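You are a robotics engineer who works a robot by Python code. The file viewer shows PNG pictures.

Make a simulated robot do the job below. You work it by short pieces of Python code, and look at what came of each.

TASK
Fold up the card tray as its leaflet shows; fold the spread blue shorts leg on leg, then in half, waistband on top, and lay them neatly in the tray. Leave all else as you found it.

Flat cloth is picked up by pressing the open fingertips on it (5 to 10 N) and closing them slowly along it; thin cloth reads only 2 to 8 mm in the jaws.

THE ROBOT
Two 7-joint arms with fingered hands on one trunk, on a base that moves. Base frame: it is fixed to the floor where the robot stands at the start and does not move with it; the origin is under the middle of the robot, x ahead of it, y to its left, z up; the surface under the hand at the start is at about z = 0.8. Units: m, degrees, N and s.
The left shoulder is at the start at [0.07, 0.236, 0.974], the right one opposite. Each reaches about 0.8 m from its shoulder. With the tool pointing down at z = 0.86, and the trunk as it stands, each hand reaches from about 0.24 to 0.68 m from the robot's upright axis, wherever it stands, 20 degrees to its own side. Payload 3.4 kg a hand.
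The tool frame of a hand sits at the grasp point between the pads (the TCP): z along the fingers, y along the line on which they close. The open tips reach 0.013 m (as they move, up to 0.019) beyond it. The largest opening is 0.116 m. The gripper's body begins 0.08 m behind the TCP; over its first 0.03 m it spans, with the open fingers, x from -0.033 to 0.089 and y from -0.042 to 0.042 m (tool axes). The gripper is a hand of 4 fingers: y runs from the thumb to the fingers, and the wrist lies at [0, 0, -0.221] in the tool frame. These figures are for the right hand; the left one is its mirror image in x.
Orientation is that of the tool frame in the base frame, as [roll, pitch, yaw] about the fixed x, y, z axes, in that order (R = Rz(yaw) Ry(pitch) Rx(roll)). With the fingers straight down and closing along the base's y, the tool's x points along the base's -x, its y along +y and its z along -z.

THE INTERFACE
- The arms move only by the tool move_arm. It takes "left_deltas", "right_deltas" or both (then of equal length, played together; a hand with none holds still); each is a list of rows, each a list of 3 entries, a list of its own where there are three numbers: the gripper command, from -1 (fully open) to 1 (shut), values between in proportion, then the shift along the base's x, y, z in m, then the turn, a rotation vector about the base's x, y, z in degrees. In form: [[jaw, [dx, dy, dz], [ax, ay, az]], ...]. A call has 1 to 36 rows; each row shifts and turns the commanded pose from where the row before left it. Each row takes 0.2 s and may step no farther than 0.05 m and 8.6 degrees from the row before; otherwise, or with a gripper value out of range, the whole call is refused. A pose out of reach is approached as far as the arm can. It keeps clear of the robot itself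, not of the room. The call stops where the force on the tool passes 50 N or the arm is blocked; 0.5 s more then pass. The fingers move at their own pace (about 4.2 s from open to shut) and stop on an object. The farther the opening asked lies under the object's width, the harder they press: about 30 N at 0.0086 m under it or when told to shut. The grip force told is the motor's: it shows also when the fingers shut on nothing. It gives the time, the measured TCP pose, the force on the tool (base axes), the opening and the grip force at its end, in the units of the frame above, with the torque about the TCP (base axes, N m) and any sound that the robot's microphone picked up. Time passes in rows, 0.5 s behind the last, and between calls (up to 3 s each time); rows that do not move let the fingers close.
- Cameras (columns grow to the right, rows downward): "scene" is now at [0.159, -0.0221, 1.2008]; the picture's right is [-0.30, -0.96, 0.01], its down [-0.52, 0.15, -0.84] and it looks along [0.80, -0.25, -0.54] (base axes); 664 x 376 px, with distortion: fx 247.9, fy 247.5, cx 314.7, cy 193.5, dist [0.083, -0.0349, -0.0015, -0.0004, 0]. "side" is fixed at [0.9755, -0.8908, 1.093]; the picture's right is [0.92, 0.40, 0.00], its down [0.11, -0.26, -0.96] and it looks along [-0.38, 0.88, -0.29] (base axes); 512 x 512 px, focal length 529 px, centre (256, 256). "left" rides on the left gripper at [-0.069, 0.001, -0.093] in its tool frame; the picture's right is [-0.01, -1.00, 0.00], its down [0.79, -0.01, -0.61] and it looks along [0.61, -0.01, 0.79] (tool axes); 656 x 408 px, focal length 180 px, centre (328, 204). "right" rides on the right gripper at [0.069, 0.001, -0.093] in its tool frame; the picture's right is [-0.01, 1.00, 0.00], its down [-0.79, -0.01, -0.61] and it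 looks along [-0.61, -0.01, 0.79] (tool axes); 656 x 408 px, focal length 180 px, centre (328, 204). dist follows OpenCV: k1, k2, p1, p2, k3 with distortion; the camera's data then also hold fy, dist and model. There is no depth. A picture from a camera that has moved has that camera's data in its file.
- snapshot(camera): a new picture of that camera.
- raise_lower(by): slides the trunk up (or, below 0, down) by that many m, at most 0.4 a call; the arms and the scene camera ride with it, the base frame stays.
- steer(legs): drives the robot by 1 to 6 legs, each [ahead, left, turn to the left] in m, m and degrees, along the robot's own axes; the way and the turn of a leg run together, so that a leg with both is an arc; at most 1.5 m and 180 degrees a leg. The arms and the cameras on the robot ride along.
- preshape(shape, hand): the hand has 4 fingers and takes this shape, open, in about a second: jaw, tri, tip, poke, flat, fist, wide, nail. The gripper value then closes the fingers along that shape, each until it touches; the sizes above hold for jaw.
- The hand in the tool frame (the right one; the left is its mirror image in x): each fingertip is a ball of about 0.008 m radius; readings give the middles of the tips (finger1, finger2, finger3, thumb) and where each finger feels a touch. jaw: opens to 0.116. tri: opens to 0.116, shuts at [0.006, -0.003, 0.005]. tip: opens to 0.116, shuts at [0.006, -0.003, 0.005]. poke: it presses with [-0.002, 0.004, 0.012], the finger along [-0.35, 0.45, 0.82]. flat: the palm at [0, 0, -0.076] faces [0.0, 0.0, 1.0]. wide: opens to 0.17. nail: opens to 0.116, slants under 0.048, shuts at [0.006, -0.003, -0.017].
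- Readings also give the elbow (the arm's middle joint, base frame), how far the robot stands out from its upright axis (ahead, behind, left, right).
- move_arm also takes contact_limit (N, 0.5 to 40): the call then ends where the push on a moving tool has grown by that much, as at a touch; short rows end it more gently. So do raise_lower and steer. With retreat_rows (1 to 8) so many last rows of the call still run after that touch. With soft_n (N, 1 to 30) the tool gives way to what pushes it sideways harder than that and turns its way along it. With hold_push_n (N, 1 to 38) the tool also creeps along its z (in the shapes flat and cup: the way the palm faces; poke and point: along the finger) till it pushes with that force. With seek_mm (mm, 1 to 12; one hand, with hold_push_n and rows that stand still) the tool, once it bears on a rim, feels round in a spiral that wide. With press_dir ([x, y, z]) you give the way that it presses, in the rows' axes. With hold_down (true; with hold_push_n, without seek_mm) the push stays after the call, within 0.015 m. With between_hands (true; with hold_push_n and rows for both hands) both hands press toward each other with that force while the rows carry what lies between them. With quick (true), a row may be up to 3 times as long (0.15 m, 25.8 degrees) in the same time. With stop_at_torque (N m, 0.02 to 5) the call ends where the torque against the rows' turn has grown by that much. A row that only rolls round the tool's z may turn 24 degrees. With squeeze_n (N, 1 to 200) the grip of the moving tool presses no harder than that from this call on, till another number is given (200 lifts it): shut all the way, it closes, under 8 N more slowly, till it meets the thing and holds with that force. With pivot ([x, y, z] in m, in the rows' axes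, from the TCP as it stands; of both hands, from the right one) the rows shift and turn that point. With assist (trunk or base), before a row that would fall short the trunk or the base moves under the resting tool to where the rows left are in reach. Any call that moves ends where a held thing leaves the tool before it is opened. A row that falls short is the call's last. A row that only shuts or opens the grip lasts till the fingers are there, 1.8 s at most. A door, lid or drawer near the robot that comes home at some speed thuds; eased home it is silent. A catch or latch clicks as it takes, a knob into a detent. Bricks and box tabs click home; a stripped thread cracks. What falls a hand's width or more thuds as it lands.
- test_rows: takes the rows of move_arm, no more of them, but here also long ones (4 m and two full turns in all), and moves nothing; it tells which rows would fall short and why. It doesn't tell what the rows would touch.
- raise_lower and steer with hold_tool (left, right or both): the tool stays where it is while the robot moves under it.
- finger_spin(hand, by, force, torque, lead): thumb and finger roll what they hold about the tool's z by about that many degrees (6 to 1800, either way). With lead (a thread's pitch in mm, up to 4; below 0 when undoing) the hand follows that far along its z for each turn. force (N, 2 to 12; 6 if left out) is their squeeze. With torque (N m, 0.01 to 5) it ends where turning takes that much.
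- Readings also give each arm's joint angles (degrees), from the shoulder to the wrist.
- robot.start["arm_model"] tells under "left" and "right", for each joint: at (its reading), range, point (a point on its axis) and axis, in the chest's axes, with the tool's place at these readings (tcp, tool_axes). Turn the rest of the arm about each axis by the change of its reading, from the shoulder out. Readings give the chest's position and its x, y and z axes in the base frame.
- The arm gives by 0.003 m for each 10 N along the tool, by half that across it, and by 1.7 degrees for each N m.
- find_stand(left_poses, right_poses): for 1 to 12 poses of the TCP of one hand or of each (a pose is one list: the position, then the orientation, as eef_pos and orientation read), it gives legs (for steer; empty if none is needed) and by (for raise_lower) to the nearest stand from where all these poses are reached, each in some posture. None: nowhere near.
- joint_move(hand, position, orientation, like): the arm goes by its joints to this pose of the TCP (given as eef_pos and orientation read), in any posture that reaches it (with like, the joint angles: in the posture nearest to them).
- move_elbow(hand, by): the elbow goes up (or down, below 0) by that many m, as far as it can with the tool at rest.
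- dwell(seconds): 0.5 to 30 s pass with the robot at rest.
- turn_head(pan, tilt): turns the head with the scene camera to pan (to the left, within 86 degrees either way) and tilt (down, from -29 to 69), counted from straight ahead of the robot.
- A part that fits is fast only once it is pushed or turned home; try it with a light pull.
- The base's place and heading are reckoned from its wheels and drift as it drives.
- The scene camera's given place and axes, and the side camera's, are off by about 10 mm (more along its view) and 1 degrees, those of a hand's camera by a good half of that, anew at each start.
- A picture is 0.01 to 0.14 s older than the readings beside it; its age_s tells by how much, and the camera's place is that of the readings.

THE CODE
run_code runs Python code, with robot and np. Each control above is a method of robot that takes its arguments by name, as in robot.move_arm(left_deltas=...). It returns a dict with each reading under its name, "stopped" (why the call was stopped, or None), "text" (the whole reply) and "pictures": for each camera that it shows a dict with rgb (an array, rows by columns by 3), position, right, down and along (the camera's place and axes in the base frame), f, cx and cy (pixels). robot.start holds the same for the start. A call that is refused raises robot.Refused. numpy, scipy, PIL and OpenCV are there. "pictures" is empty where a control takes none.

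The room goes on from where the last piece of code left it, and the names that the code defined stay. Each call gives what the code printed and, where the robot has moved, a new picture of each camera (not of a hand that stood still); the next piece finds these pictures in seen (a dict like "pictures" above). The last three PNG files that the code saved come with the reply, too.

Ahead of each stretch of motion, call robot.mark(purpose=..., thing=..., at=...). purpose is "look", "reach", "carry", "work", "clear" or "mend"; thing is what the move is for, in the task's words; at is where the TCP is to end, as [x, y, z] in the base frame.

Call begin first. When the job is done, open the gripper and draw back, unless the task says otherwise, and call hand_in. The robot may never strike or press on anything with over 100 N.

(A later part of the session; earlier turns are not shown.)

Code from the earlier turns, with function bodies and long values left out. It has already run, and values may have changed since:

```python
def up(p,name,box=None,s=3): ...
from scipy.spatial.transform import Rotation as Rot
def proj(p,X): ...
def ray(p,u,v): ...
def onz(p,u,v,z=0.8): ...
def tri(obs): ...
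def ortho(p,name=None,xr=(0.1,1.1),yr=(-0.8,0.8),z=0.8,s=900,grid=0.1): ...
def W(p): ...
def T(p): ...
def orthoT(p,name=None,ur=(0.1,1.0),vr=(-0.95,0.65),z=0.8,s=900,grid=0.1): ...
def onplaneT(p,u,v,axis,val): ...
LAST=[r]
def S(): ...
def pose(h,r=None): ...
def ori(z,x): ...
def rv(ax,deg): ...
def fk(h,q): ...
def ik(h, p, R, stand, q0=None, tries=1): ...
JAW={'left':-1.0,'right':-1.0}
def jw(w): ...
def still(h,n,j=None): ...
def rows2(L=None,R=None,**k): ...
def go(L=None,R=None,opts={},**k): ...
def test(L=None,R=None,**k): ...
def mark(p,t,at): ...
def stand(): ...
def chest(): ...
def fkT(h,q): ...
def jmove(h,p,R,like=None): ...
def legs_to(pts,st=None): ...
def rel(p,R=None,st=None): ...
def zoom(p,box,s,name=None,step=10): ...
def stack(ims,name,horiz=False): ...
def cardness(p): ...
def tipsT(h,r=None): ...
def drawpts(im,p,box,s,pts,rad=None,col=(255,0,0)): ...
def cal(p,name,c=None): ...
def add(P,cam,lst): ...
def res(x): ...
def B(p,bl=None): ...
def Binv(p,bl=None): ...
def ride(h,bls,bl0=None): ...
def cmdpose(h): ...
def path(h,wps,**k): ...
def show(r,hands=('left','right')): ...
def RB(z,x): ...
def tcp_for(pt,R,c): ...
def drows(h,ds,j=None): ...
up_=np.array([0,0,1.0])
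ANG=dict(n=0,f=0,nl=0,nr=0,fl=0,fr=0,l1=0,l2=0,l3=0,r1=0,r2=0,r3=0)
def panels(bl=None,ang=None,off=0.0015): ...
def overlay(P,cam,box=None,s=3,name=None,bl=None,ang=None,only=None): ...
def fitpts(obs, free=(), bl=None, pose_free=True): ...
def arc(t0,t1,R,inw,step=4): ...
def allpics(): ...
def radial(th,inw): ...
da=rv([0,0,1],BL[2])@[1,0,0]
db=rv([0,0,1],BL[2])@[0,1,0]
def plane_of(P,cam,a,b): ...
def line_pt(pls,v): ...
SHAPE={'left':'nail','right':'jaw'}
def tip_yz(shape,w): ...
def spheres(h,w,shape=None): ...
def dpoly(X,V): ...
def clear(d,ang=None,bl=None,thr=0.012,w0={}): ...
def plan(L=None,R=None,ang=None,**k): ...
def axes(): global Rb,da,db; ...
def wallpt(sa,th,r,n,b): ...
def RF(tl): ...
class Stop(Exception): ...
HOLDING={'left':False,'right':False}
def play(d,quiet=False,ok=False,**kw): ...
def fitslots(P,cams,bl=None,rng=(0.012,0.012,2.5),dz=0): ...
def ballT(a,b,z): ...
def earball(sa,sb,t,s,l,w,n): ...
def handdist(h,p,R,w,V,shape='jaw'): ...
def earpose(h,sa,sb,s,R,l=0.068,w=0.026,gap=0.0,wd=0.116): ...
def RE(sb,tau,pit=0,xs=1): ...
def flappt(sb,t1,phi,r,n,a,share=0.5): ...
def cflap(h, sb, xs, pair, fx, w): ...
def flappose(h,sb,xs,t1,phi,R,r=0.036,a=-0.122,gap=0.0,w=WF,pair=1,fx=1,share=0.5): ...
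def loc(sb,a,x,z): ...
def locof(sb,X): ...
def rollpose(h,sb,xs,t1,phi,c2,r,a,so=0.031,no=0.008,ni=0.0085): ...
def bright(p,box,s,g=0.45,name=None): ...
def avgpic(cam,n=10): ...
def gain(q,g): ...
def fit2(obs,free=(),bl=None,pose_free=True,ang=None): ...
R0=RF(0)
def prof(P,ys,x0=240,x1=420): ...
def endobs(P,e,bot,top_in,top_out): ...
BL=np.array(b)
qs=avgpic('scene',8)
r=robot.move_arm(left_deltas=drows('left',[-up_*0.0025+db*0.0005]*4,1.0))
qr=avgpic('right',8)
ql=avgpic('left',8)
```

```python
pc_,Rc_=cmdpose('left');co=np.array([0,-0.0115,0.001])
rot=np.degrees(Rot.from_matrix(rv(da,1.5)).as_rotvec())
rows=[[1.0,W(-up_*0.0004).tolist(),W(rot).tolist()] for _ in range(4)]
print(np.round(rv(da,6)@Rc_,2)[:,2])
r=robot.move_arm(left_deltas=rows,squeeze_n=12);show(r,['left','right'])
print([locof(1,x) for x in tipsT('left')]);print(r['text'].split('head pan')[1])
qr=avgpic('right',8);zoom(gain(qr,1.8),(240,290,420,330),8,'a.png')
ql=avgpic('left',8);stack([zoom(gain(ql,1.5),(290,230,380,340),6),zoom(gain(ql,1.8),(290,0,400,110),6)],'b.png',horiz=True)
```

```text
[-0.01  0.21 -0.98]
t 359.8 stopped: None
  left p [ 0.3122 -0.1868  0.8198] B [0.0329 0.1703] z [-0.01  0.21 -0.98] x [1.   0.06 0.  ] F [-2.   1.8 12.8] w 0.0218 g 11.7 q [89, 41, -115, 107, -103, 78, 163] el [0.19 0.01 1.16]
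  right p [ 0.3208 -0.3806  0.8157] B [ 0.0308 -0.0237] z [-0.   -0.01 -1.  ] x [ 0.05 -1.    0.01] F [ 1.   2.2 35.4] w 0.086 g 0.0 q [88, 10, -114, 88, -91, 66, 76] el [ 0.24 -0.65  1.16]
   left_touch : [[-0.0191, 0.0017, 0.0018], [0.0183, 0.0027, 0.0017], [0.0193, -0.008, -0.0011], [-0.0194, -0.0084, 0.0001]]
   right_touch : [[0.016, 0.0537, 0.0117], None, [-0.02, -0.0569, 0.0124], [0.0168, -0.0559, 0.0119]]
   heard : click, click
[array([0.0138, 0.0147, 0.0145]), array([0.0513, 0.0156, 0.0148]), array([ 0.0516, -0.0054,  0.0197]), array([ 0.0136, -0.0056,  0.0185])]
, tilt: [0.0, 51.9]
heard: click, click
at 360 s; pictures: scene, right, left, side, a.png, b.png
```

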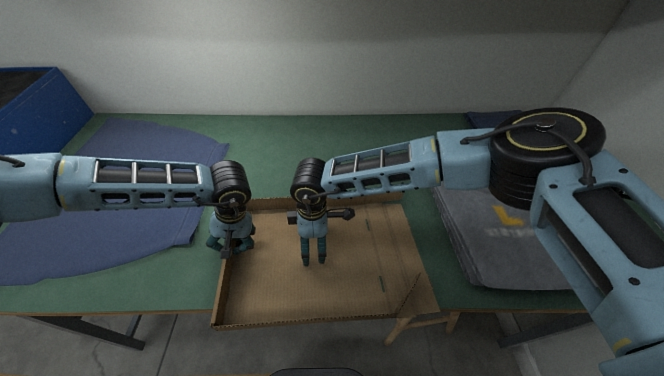

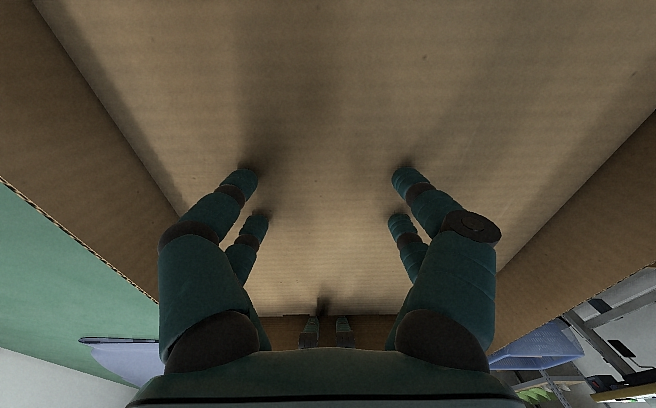

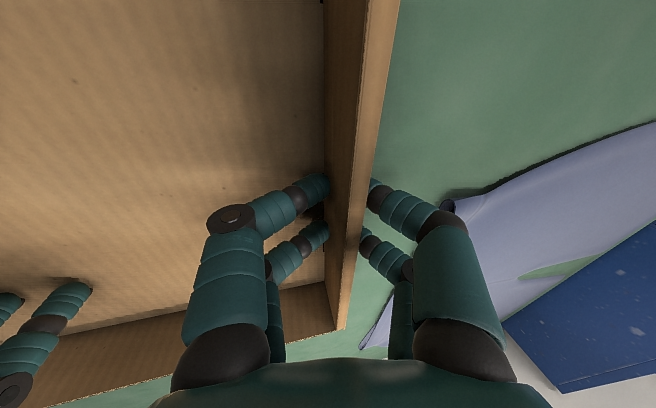

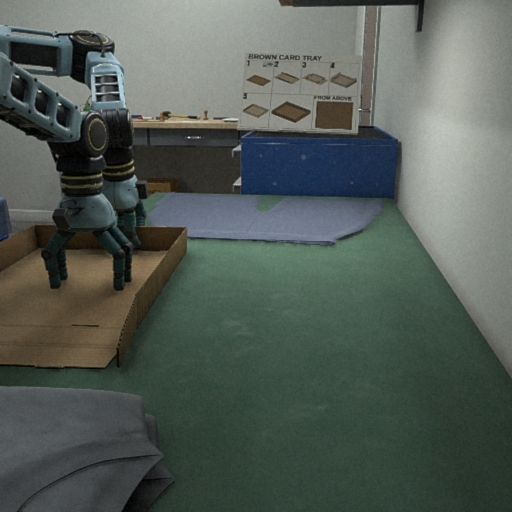

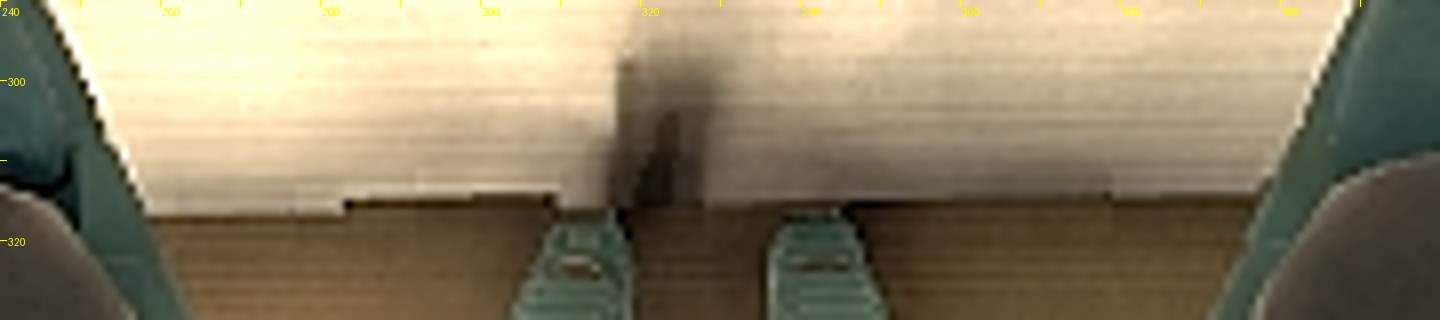

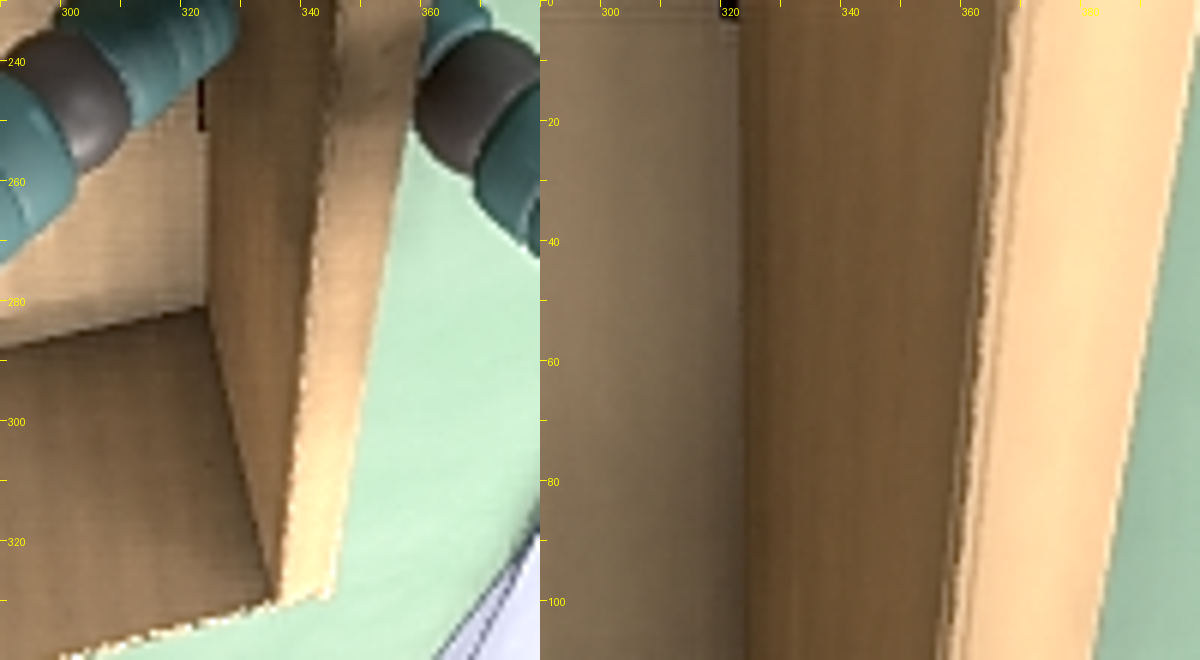

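```python
ANG.update({'l1':90,'l2':88,'l3':92,'nl':90,'fl':90,'n':85,'f':85})
pR,_=pose('right');pL,RLc=pose('left')
Rw=[(pR+up_*0.02,R0,-1),(pR+up_*0.06+da*0.025-db*0.05,RF(5),-1)]
d=rows2(R=Rw,vmax=0.022);n=len(d['right_deltas'])
d['left_deltas']=drows('left',[up_*0.0013]*3+[np.zeros(3)]*(n-3),1.0)
mark('clear','card tray: floor',Rw[-1][0])
r=play(d)
r=robot.preshape(shape='jaw',hand='right');SHAPE['right']='jaw';JAW['right']=-1;LAST[0]=r
BT=np.array([0.272,-0.372,0.0])
pL,RLc=cmdpose('left');q=Binv(pL)
Lw=[(B(q,BL+(BT-BL)*s),rv([0,0,1],(BT[2]-BL[2])*s)@RLc,1.0) for s in (0.5,1)]
BL0=BL.copy();BL=BT.copy();axes()
R16=RF(14);pFR0=earpose('right',1,-1,-6,R16,gap=0.012)
Rw=[(np.r_[pFR0[:2]+[0.004,0.004],0.892],R16,-1)]
d=plan(L=Lw,R=Rw,vmax=0.022)
mark('carry','card tray',Lw[-1][0])
r=play(d)
P67=allpics()
bl=fitslots(P67,['right','scene'],rng=(0.01,0.01,2.5))
overlay(P67,'scene',(170,170,500,376),4,bl=bl).save('a.png');overlay(P67,'right',None,2,bl=bl).save('b.png')
```

```text
t 362.9 stopped: None
  right p [ 0.3497 -0.4313  0.8723] B [ 0.0568 -0.0758] z [-0.08  0.   -1.  ] x [ 0.05 -1.   -0.01] F [0.4 0.4 0. ] w 0.1153 g 0.0 q [93, 20, -109, 90, -82, 73, 64] el [ 0.23 -0.69  1.18]
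  left p [ 0.3137 -0.187   0.8197] B [0.0344 0.1701] z [-0.02  0.21 -0.98] x [ 1.    0.06 -0.  ] F [-1.6  1.6  4.6] w 0.0231 g 12.2 q [89, 41, -115, 108, -103, 78, 163] el [0.19 0.01 1.16]
   left_touch : [[-0.0182, 0.0025, 0.0034], [0.0186, 0.0031, 0.0022], [0.0192, -0.0064, -0.0011], [-0.0189, -0.0065, -0.0005]]
11 rows: ['every row is in reach']
  near ('left', 'base') min -0.8 mm at row 1 of 11, end 1.3
  near ('left', 'fl') min -7.5 mm at row 4 of 11, end -6.4
  near ('left', 'l1') min -8.9 mm at row 11 of 11, end -8.4
  near ('left', 'l2') min 5.6 mm at row 11 of 11, end 5.6
  near ('left', 'l3') min -8.9 mm at row 3 of 11, end -3.4
  near ('left', 'table') min 2.2 mm at row 1 of 11, end 4.3
  near ('right', 'f') min 4.9 mm at row 2 of 11, end 64.5
t 367.2 stopped: None
  left p [ 0.3081 -0.2025  0.8199] B [0.0361 0.1695] z [-0.    0.21 -0.98] x [1.   0.01 0.  ] F [2.  3.5 4.1] w 0.0218 g 11.4 q [89, 39, -115, 109, -104, 78, 163] el [0.19 0.   1.16]
  right p [ 0.3934 -0.6261  0.8916] B [ 0.1214 -0.2541] z [-0.24  0.   -0.97] x [ 0. -1. -0.] F [ 0.7 -0.1  0. ] w 0.1153 g 0.1 q [94, 41, -109, 79, -75, 86, 36] el [ 0.19 -0.78  1.18]
   left_touch : [[-0.0189, 0.0037, 0.0026], [0.0182, 0.0031, 0.0029], [0.0189, -0.0079, -0.0002], [-0.0183, -0.0071, 0.0004]]
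slots fit [ 0.2784 -0.3761  2.2079] -2.29
at 367 s; pictures: scene, right, left, side, a.png, b.png
```

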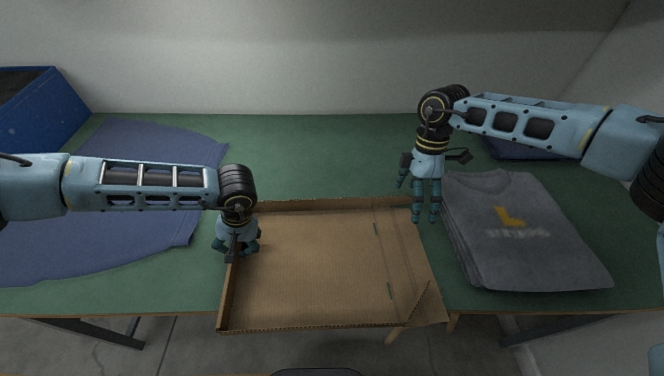

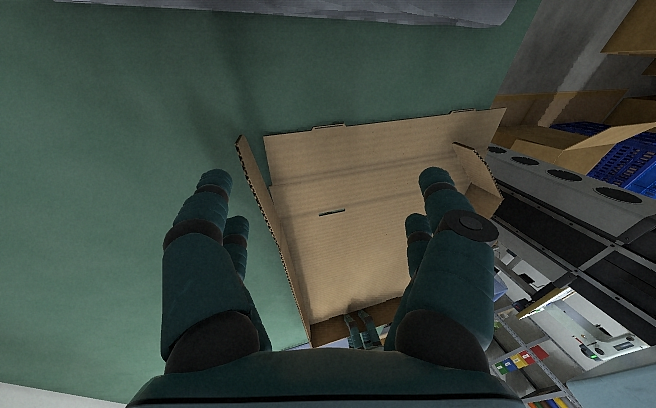

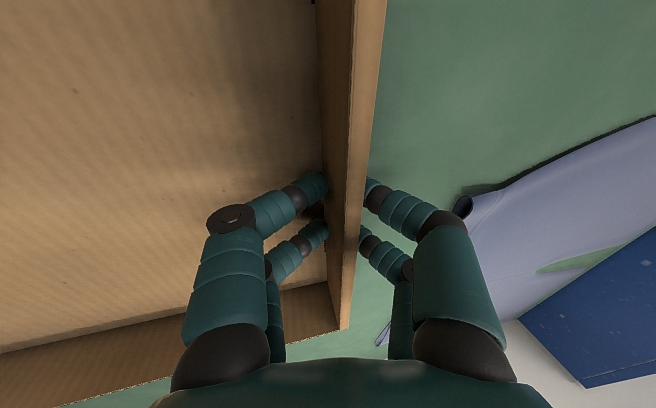

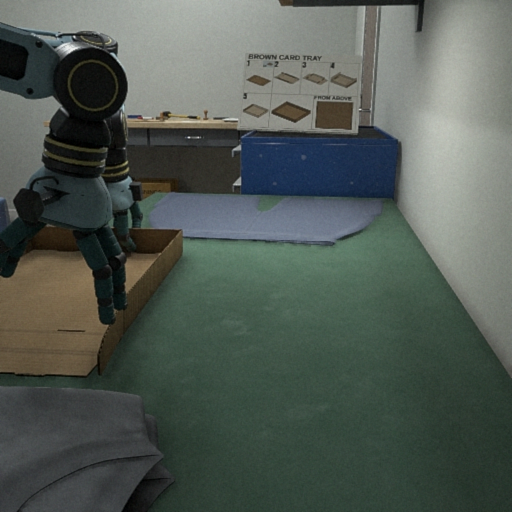

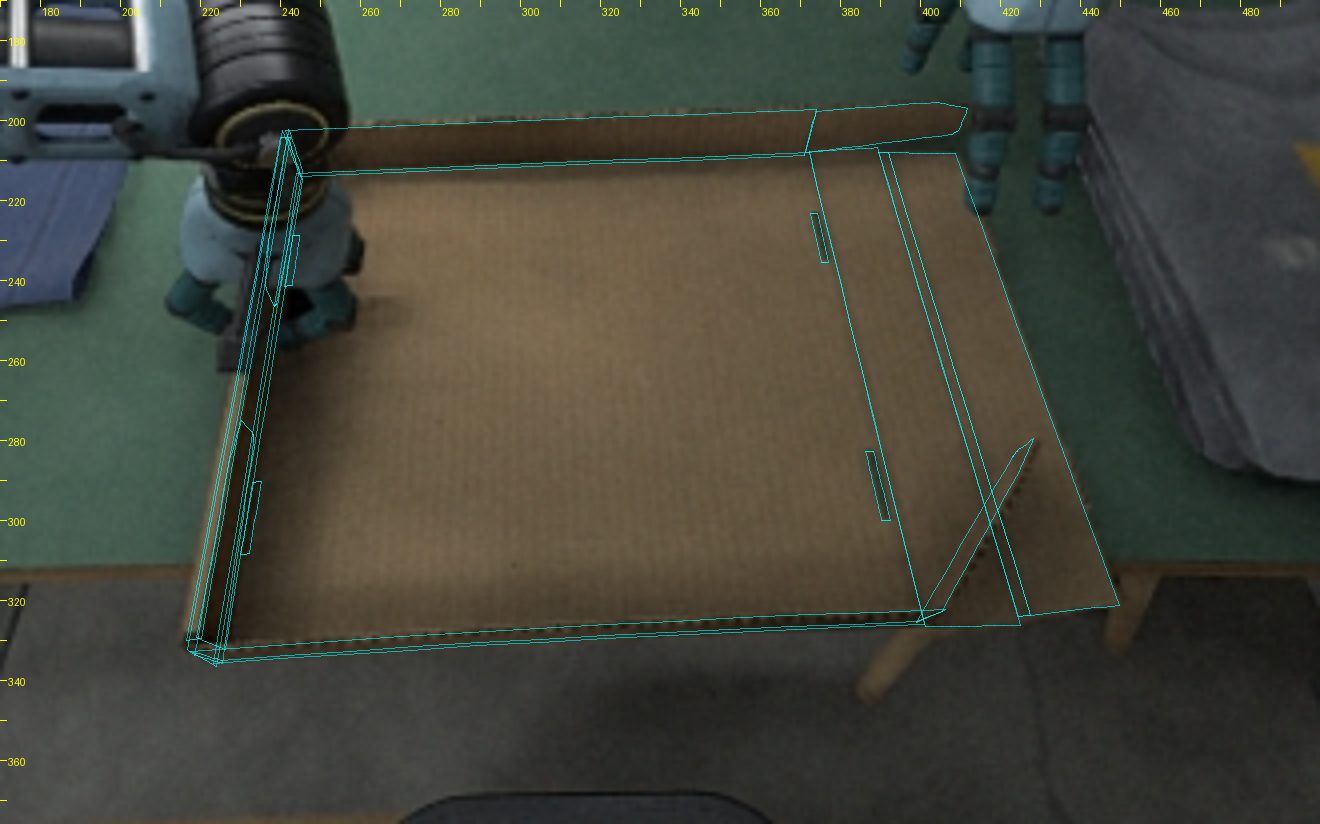

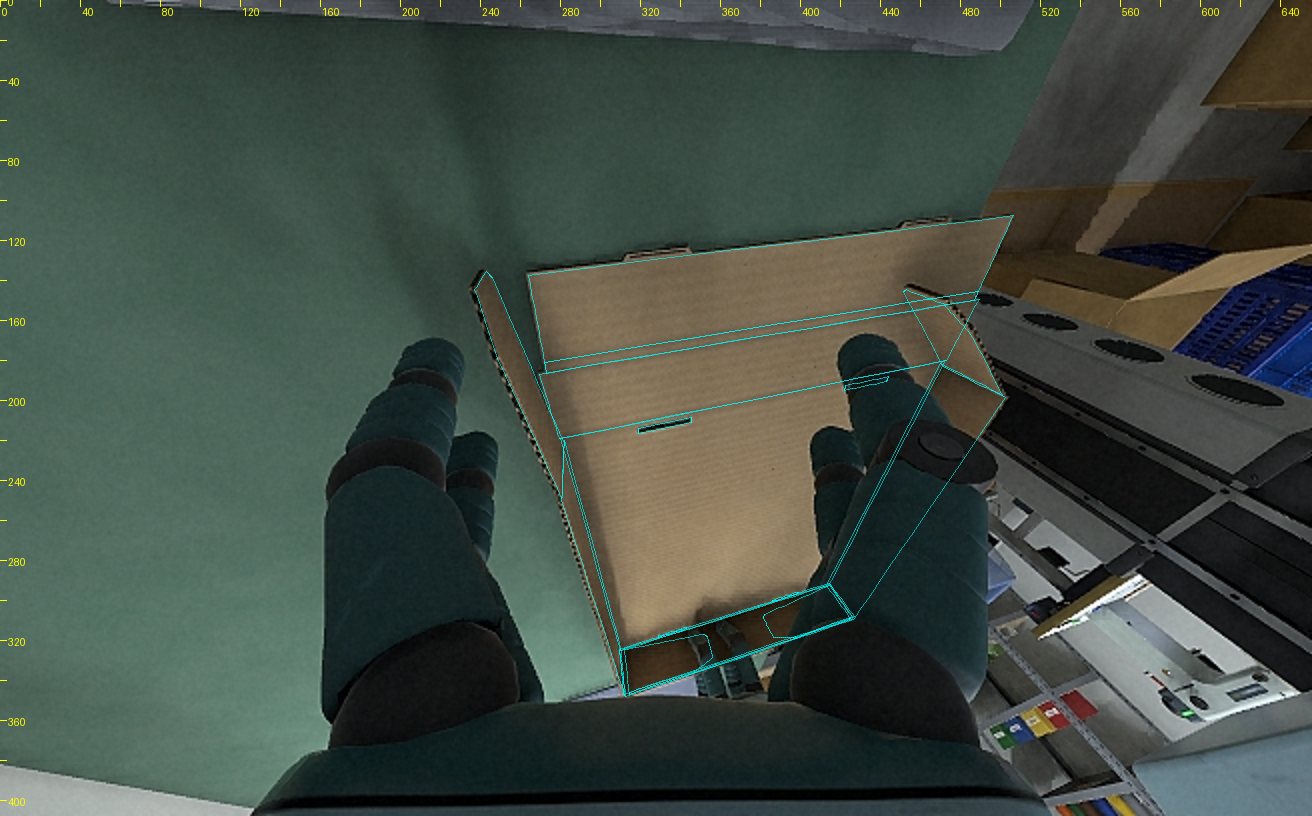

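```python
P=allpics()
BL=np.array([0.2784,-0.3761,2.2]);axes()
overlay(P,'scene',None,2,'a.png')
overlay(P,'right',None,2,'b.png')
overlay(P,'side',(100,150,400,400),4,'c.png')
show(S());print(stand())
```

```text
t 367.2 stopped: None
  left p [ 0.3081 -0.2025  0.8199] B [0.0363 0.1723] z [-0.    0.21 -0.98] x [1.   0.01 0.  ] F [2.  3.5 4.1] w 0.0218 g 11.4 q [89, 39, -115, 109, -104, 78, 163] el [0.19 0.   1.16]
  right p [ 0.3934 -0.6261  0.8916] B [ 0.1054 -0.2542] z [-0.24  0.   -0.97] x [ 0. -1. -0.] F [ 0.7 -0.1  0. ] w 0.1153 g 0.1 q [94, 41, -109, 79, -75, 86, 36] el [ 0.19 -0.78  1.18]
   left_touch : [[-0.0189, 0.0037, 0.0026], [0.0182, 0.0031, 0.0029], [0.0189, -0.0079, -0.0002], [-0.0183, -0.0071, 0.0004]]
(np.float64(-0.10509050291515308), np.float64(-0.3861473115237762), np.float64(0.3000000000000007), 1.18)
at 367 s; pictures: a.png, b.png, c.png
```

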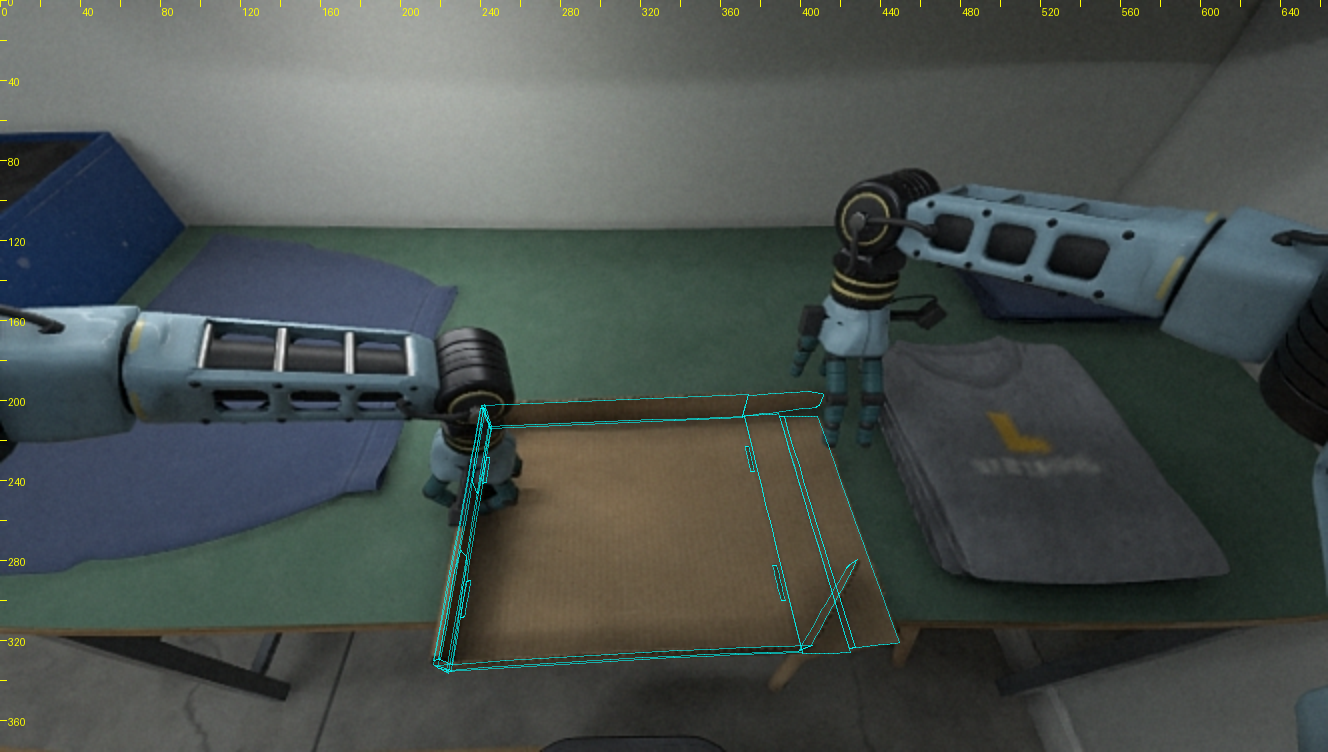

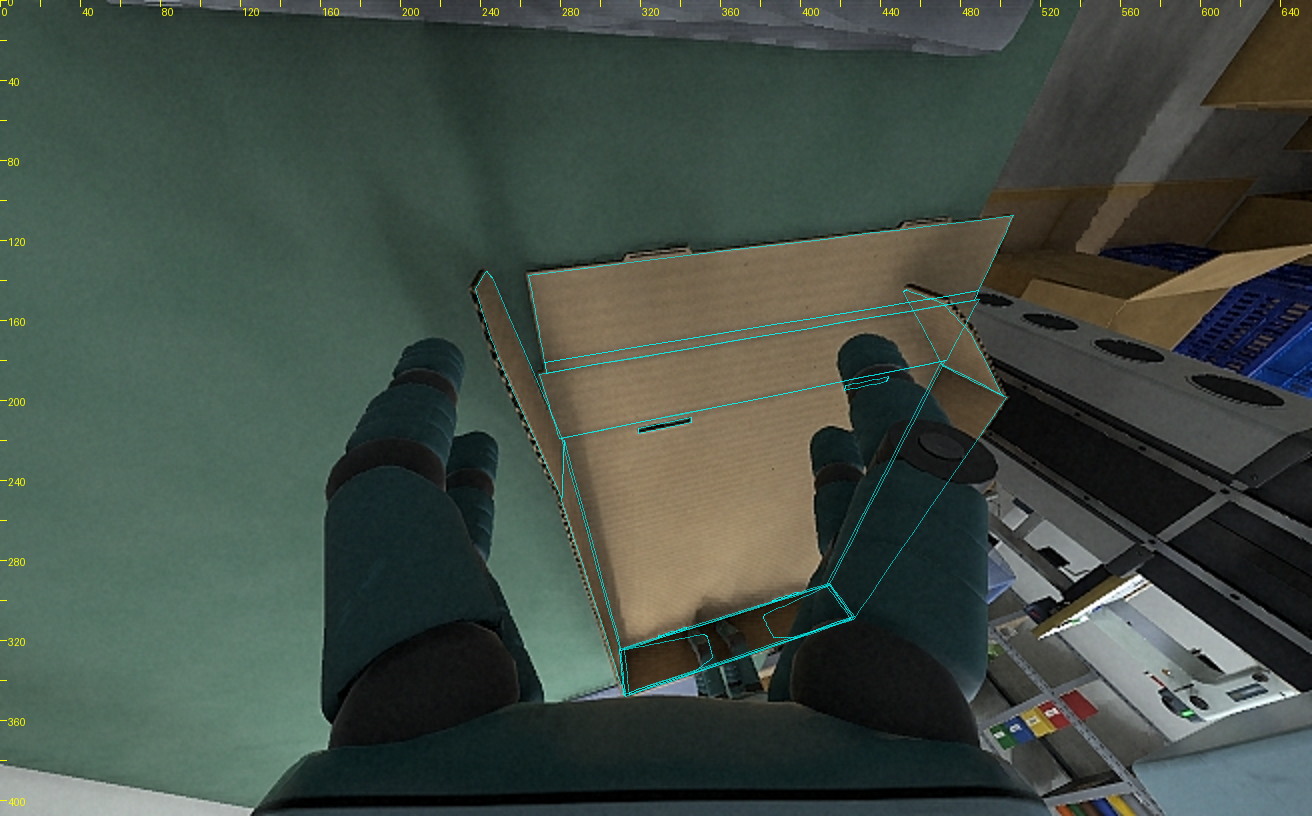

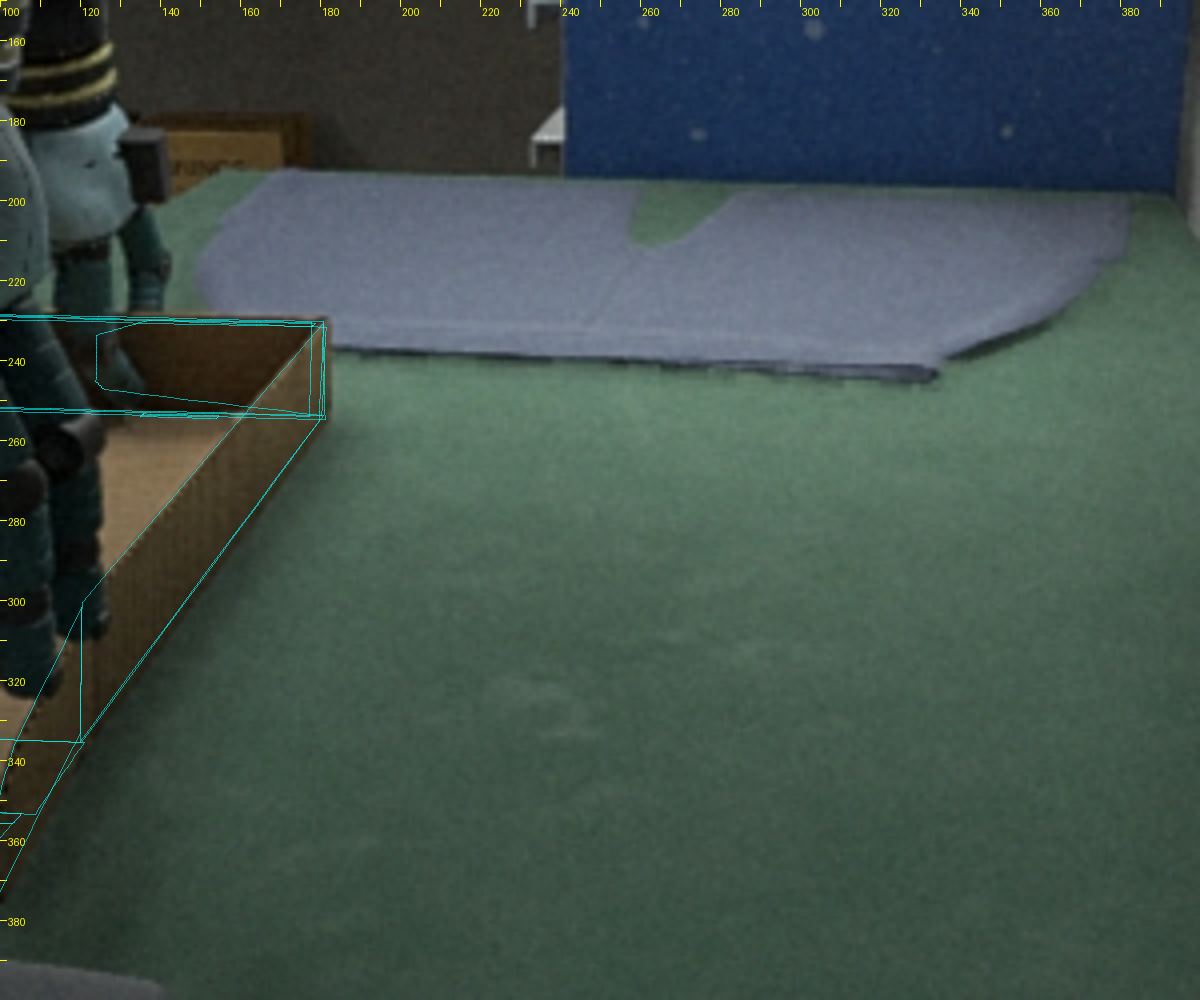

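```python
p,R=cmdpose('left')
mark('work','card tray',p+[-0.003,0,0])
r=play({'left_deltas':[[1,W([-0.001,0,0.0003]).tolist(),[0,0,-1.1]] for _ in range(3)]})
P68=allpics()
Q=cal(P68['right'],'right')
overlay(P68,'right',(220,90,540,350),4,'b.png',bl=(0.272,-0.376,0))
overlay(P68,'scene',(200,180,480,350),4,'a.png',bl=(0.272,-0.376,0))
```

```text
t 368.4 stopped: None
  left p [ 0.3053 -0.2031  0.8202] B [0.0335 0.1718] z [ 0.01  0.21 -0.98] x [ 1.   -0.04 -0.  ] F [3.  0.7 2.9] w 0.0218 g 11.9 q [89, 40, -115, 110, -104, 78, 161] el [0.19 0.   1.16]
   left_touch : [[-0.0193, 0.0044, 0.0028], [0.0183, 0.0027, 0.0039], [0.0183, -0.0079, -0.0005], [-0.0177, -0.005, -0.0006]]
at 368 s; pictures: scene, left, side, b.png, a.png
```

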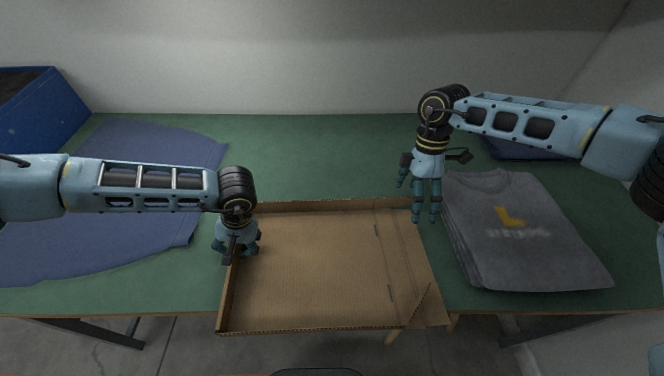

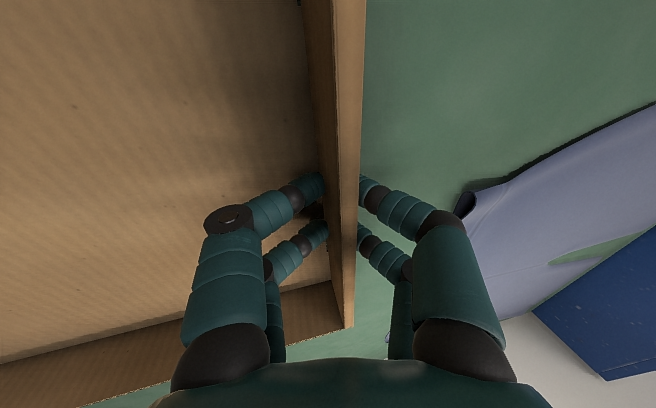

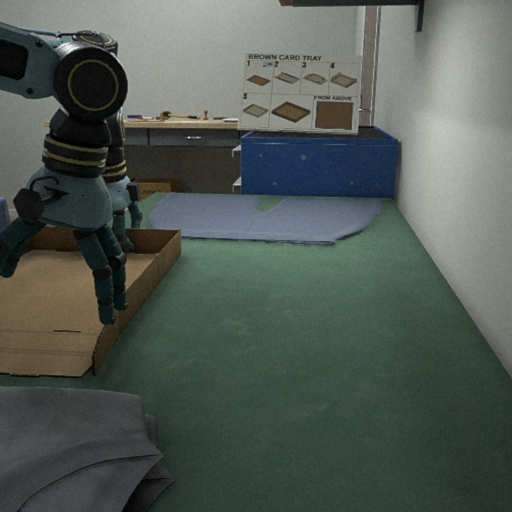

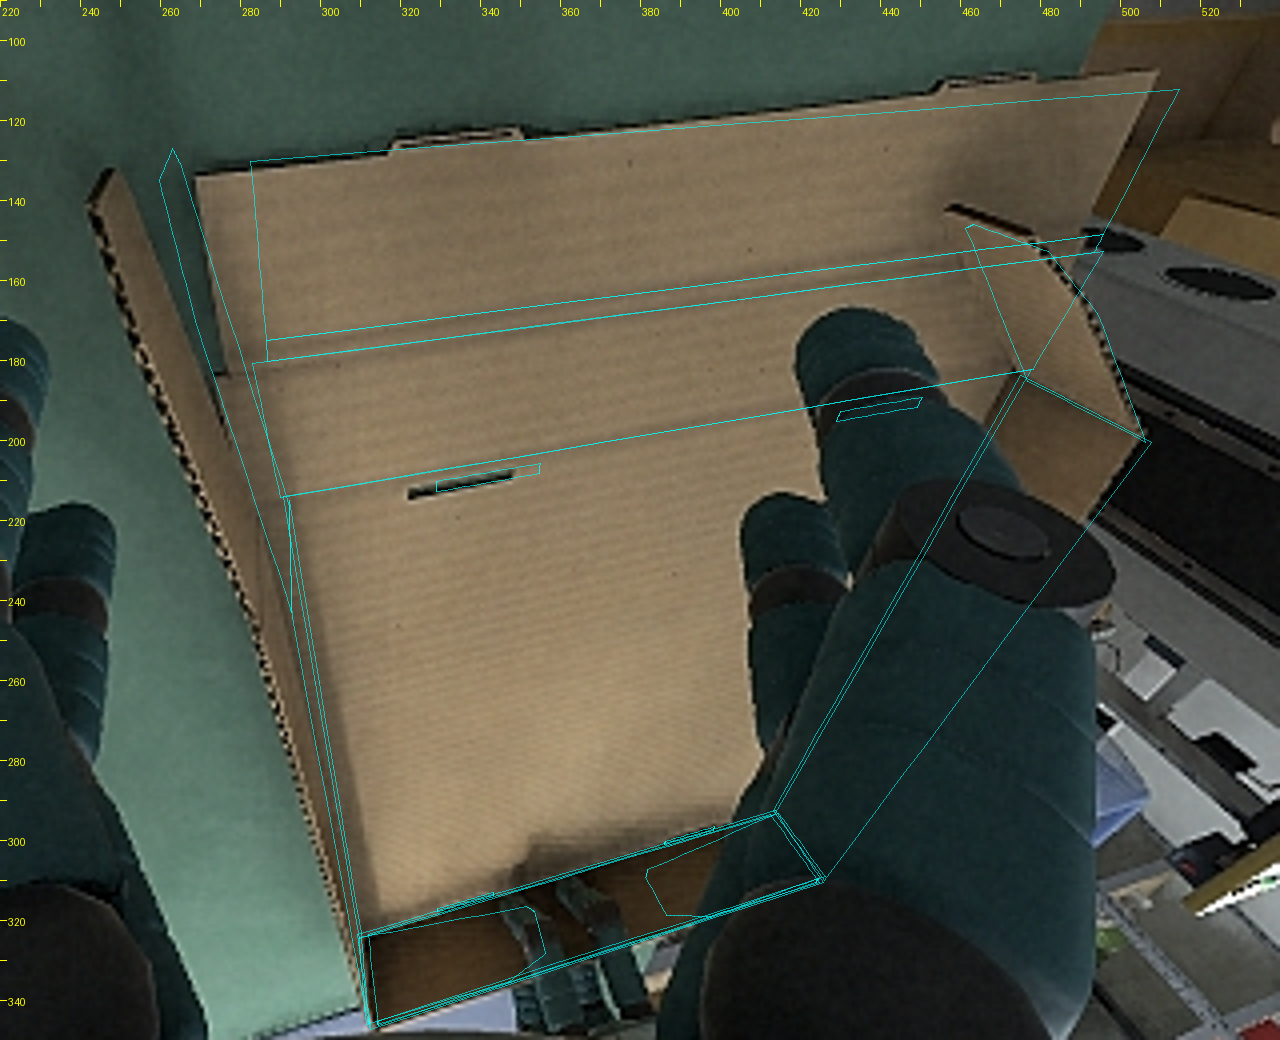

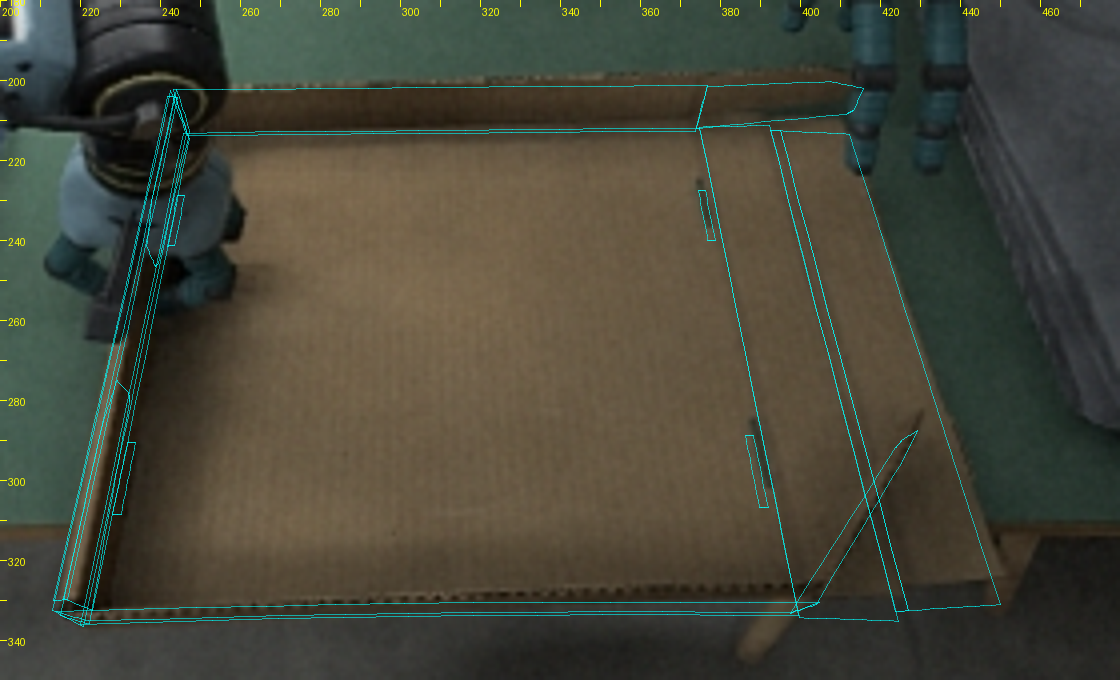

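```python
p,R=cmdpose('left')
mark('work','card tray',p+[-0.003,0,0.003])
rows=[[1,W([0,0,0.003]).tolist(),[0,0,-0.6]]]+[[1,W([-0.001,0,0]).tolist(),[0,0,-1.1]] for _ in range(3)]
r=play({'left_deltas':rows},squeeze_n=20)
P68=allpics()
overlay(P68,'right',(220,90,540,350),4,'b.png',bl=(0.272,-0.376,0))
overlay(P68,'scene',(200,180,480,350),4,'a.png',bl=(0.272,-0.376,0))
```

```text
t 370.5 stopped: None
  left p [ 0.2985 -0.2016  0.821 ] B [0.0268 0.1736] z [ 0.02  0.21 -0.98] x [ 0.99 -0.11  0.  ] F [ 0.9 -0.3 -0.2] w 0.0214 g 19.8 q [90, 41, -116, 113, -106, 78, 159] el [0.19 0.01 1.16]
   left_touch : [[-0.0192, 0.0047, 0.003], [0.0186, 0.0034, 0.0016], [0.0196, -0.0074, 0.0004], [-0.0176, -0.0064, -0.0004]]
at 371 s; pictures: scene, left, side, b.png, a.png
```

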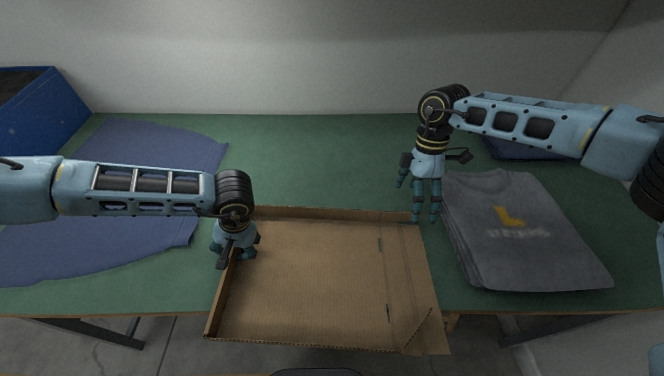

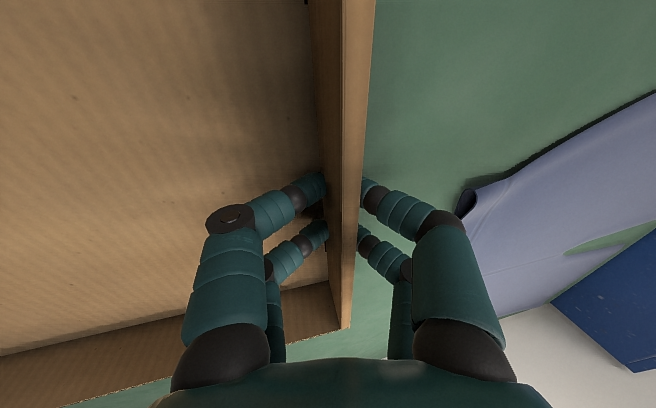

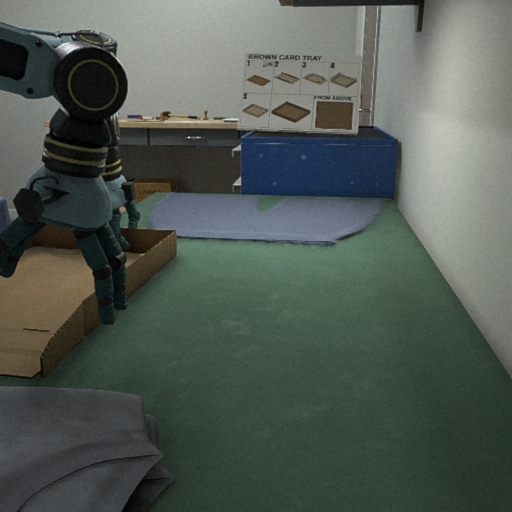

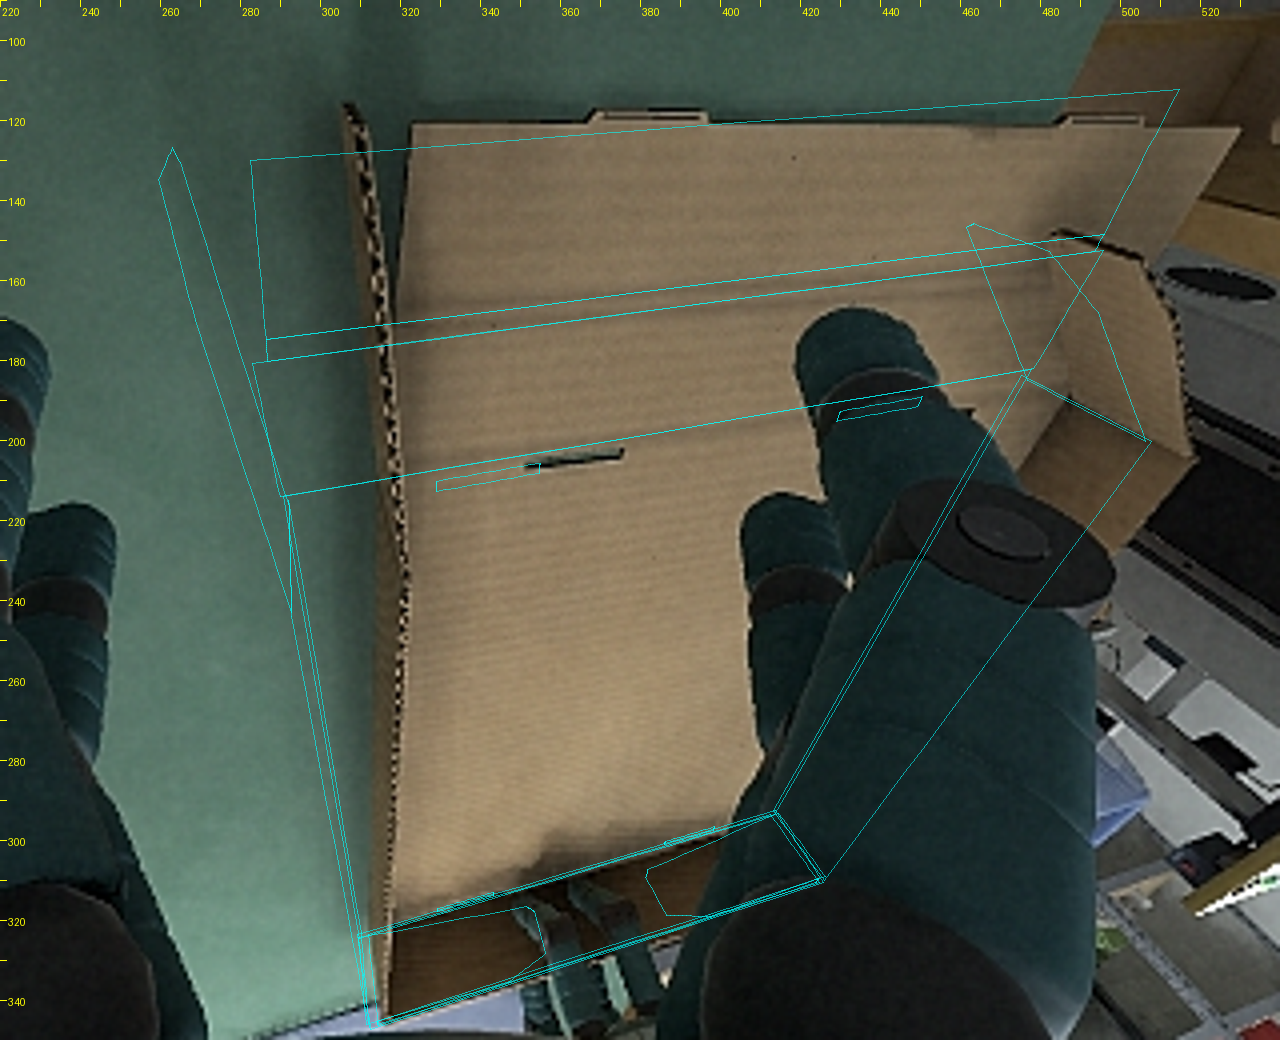

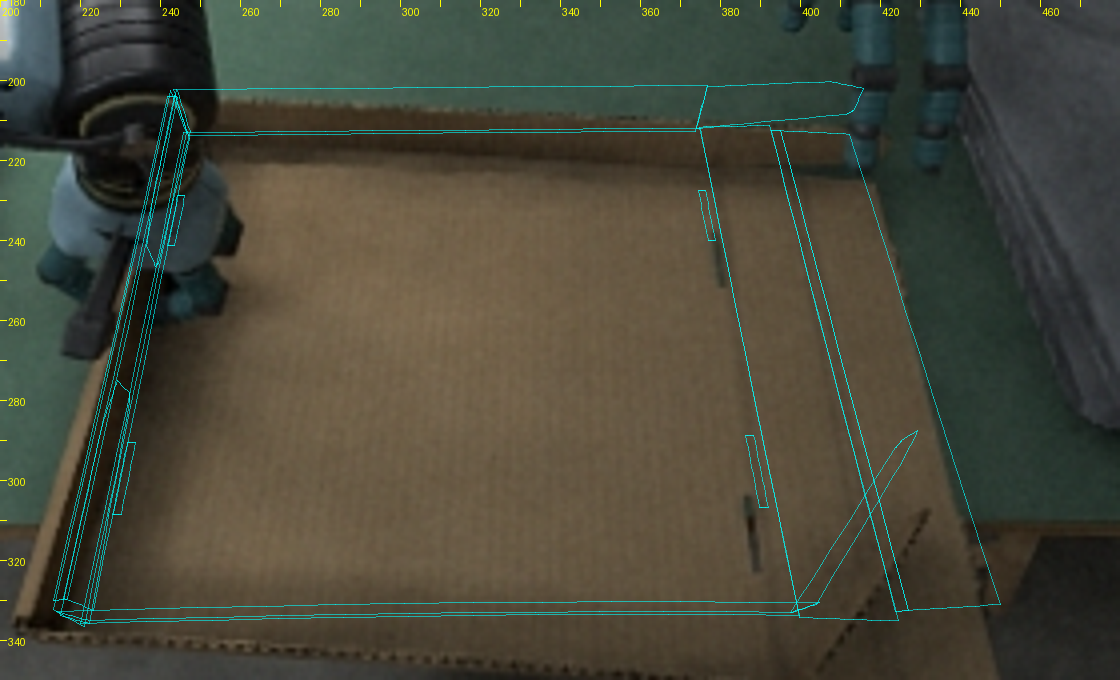

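```python
obs=[(P68,'right','r3',2,323,121,1),(P68,'right','r3',3,530,122,1),(P68,'right','slot1-1','c',363,204.8,1),(P68,'scene','slot1-1','c',379.5,246,1),(P68,'scene','slot-1-1','c',388,313,1),(P68,'right','fr',3,307,116,0),(P68,'right','nr',3,483,148,0)]
bl,g=fit2(obs,('fr','nr'),bl=(0.25,-0.374,-4))
overlay(P68,'right',(260,90,560,360),4,'b.png',bl=bl,ang=g)
overlay(P68,'scene',(190,180,480,376),4,'a.png',bl=bl,ang=g)
print(panels(bl,g)['r3'])
```

```text
fit [ 0.2559 -0.3759 -3.6979] {'fr': -3.9, 'nr': 52.9} res [-4.1 -3.1 -0.1 -2.9 -1.6 -1.4  0.9 -2.6  1.2 -1.7  0.1  2.2 11.7 12.8]
[[ 0.0977 -0.5986  0.8035]
 [ 0.3841 -0.6171  0.8035]
 [ 0.378  -0.6625  0.8035]
 [ 0.0978 -0.6444  0.8035]]
at 371 s; pictures: b.png, a.png
```

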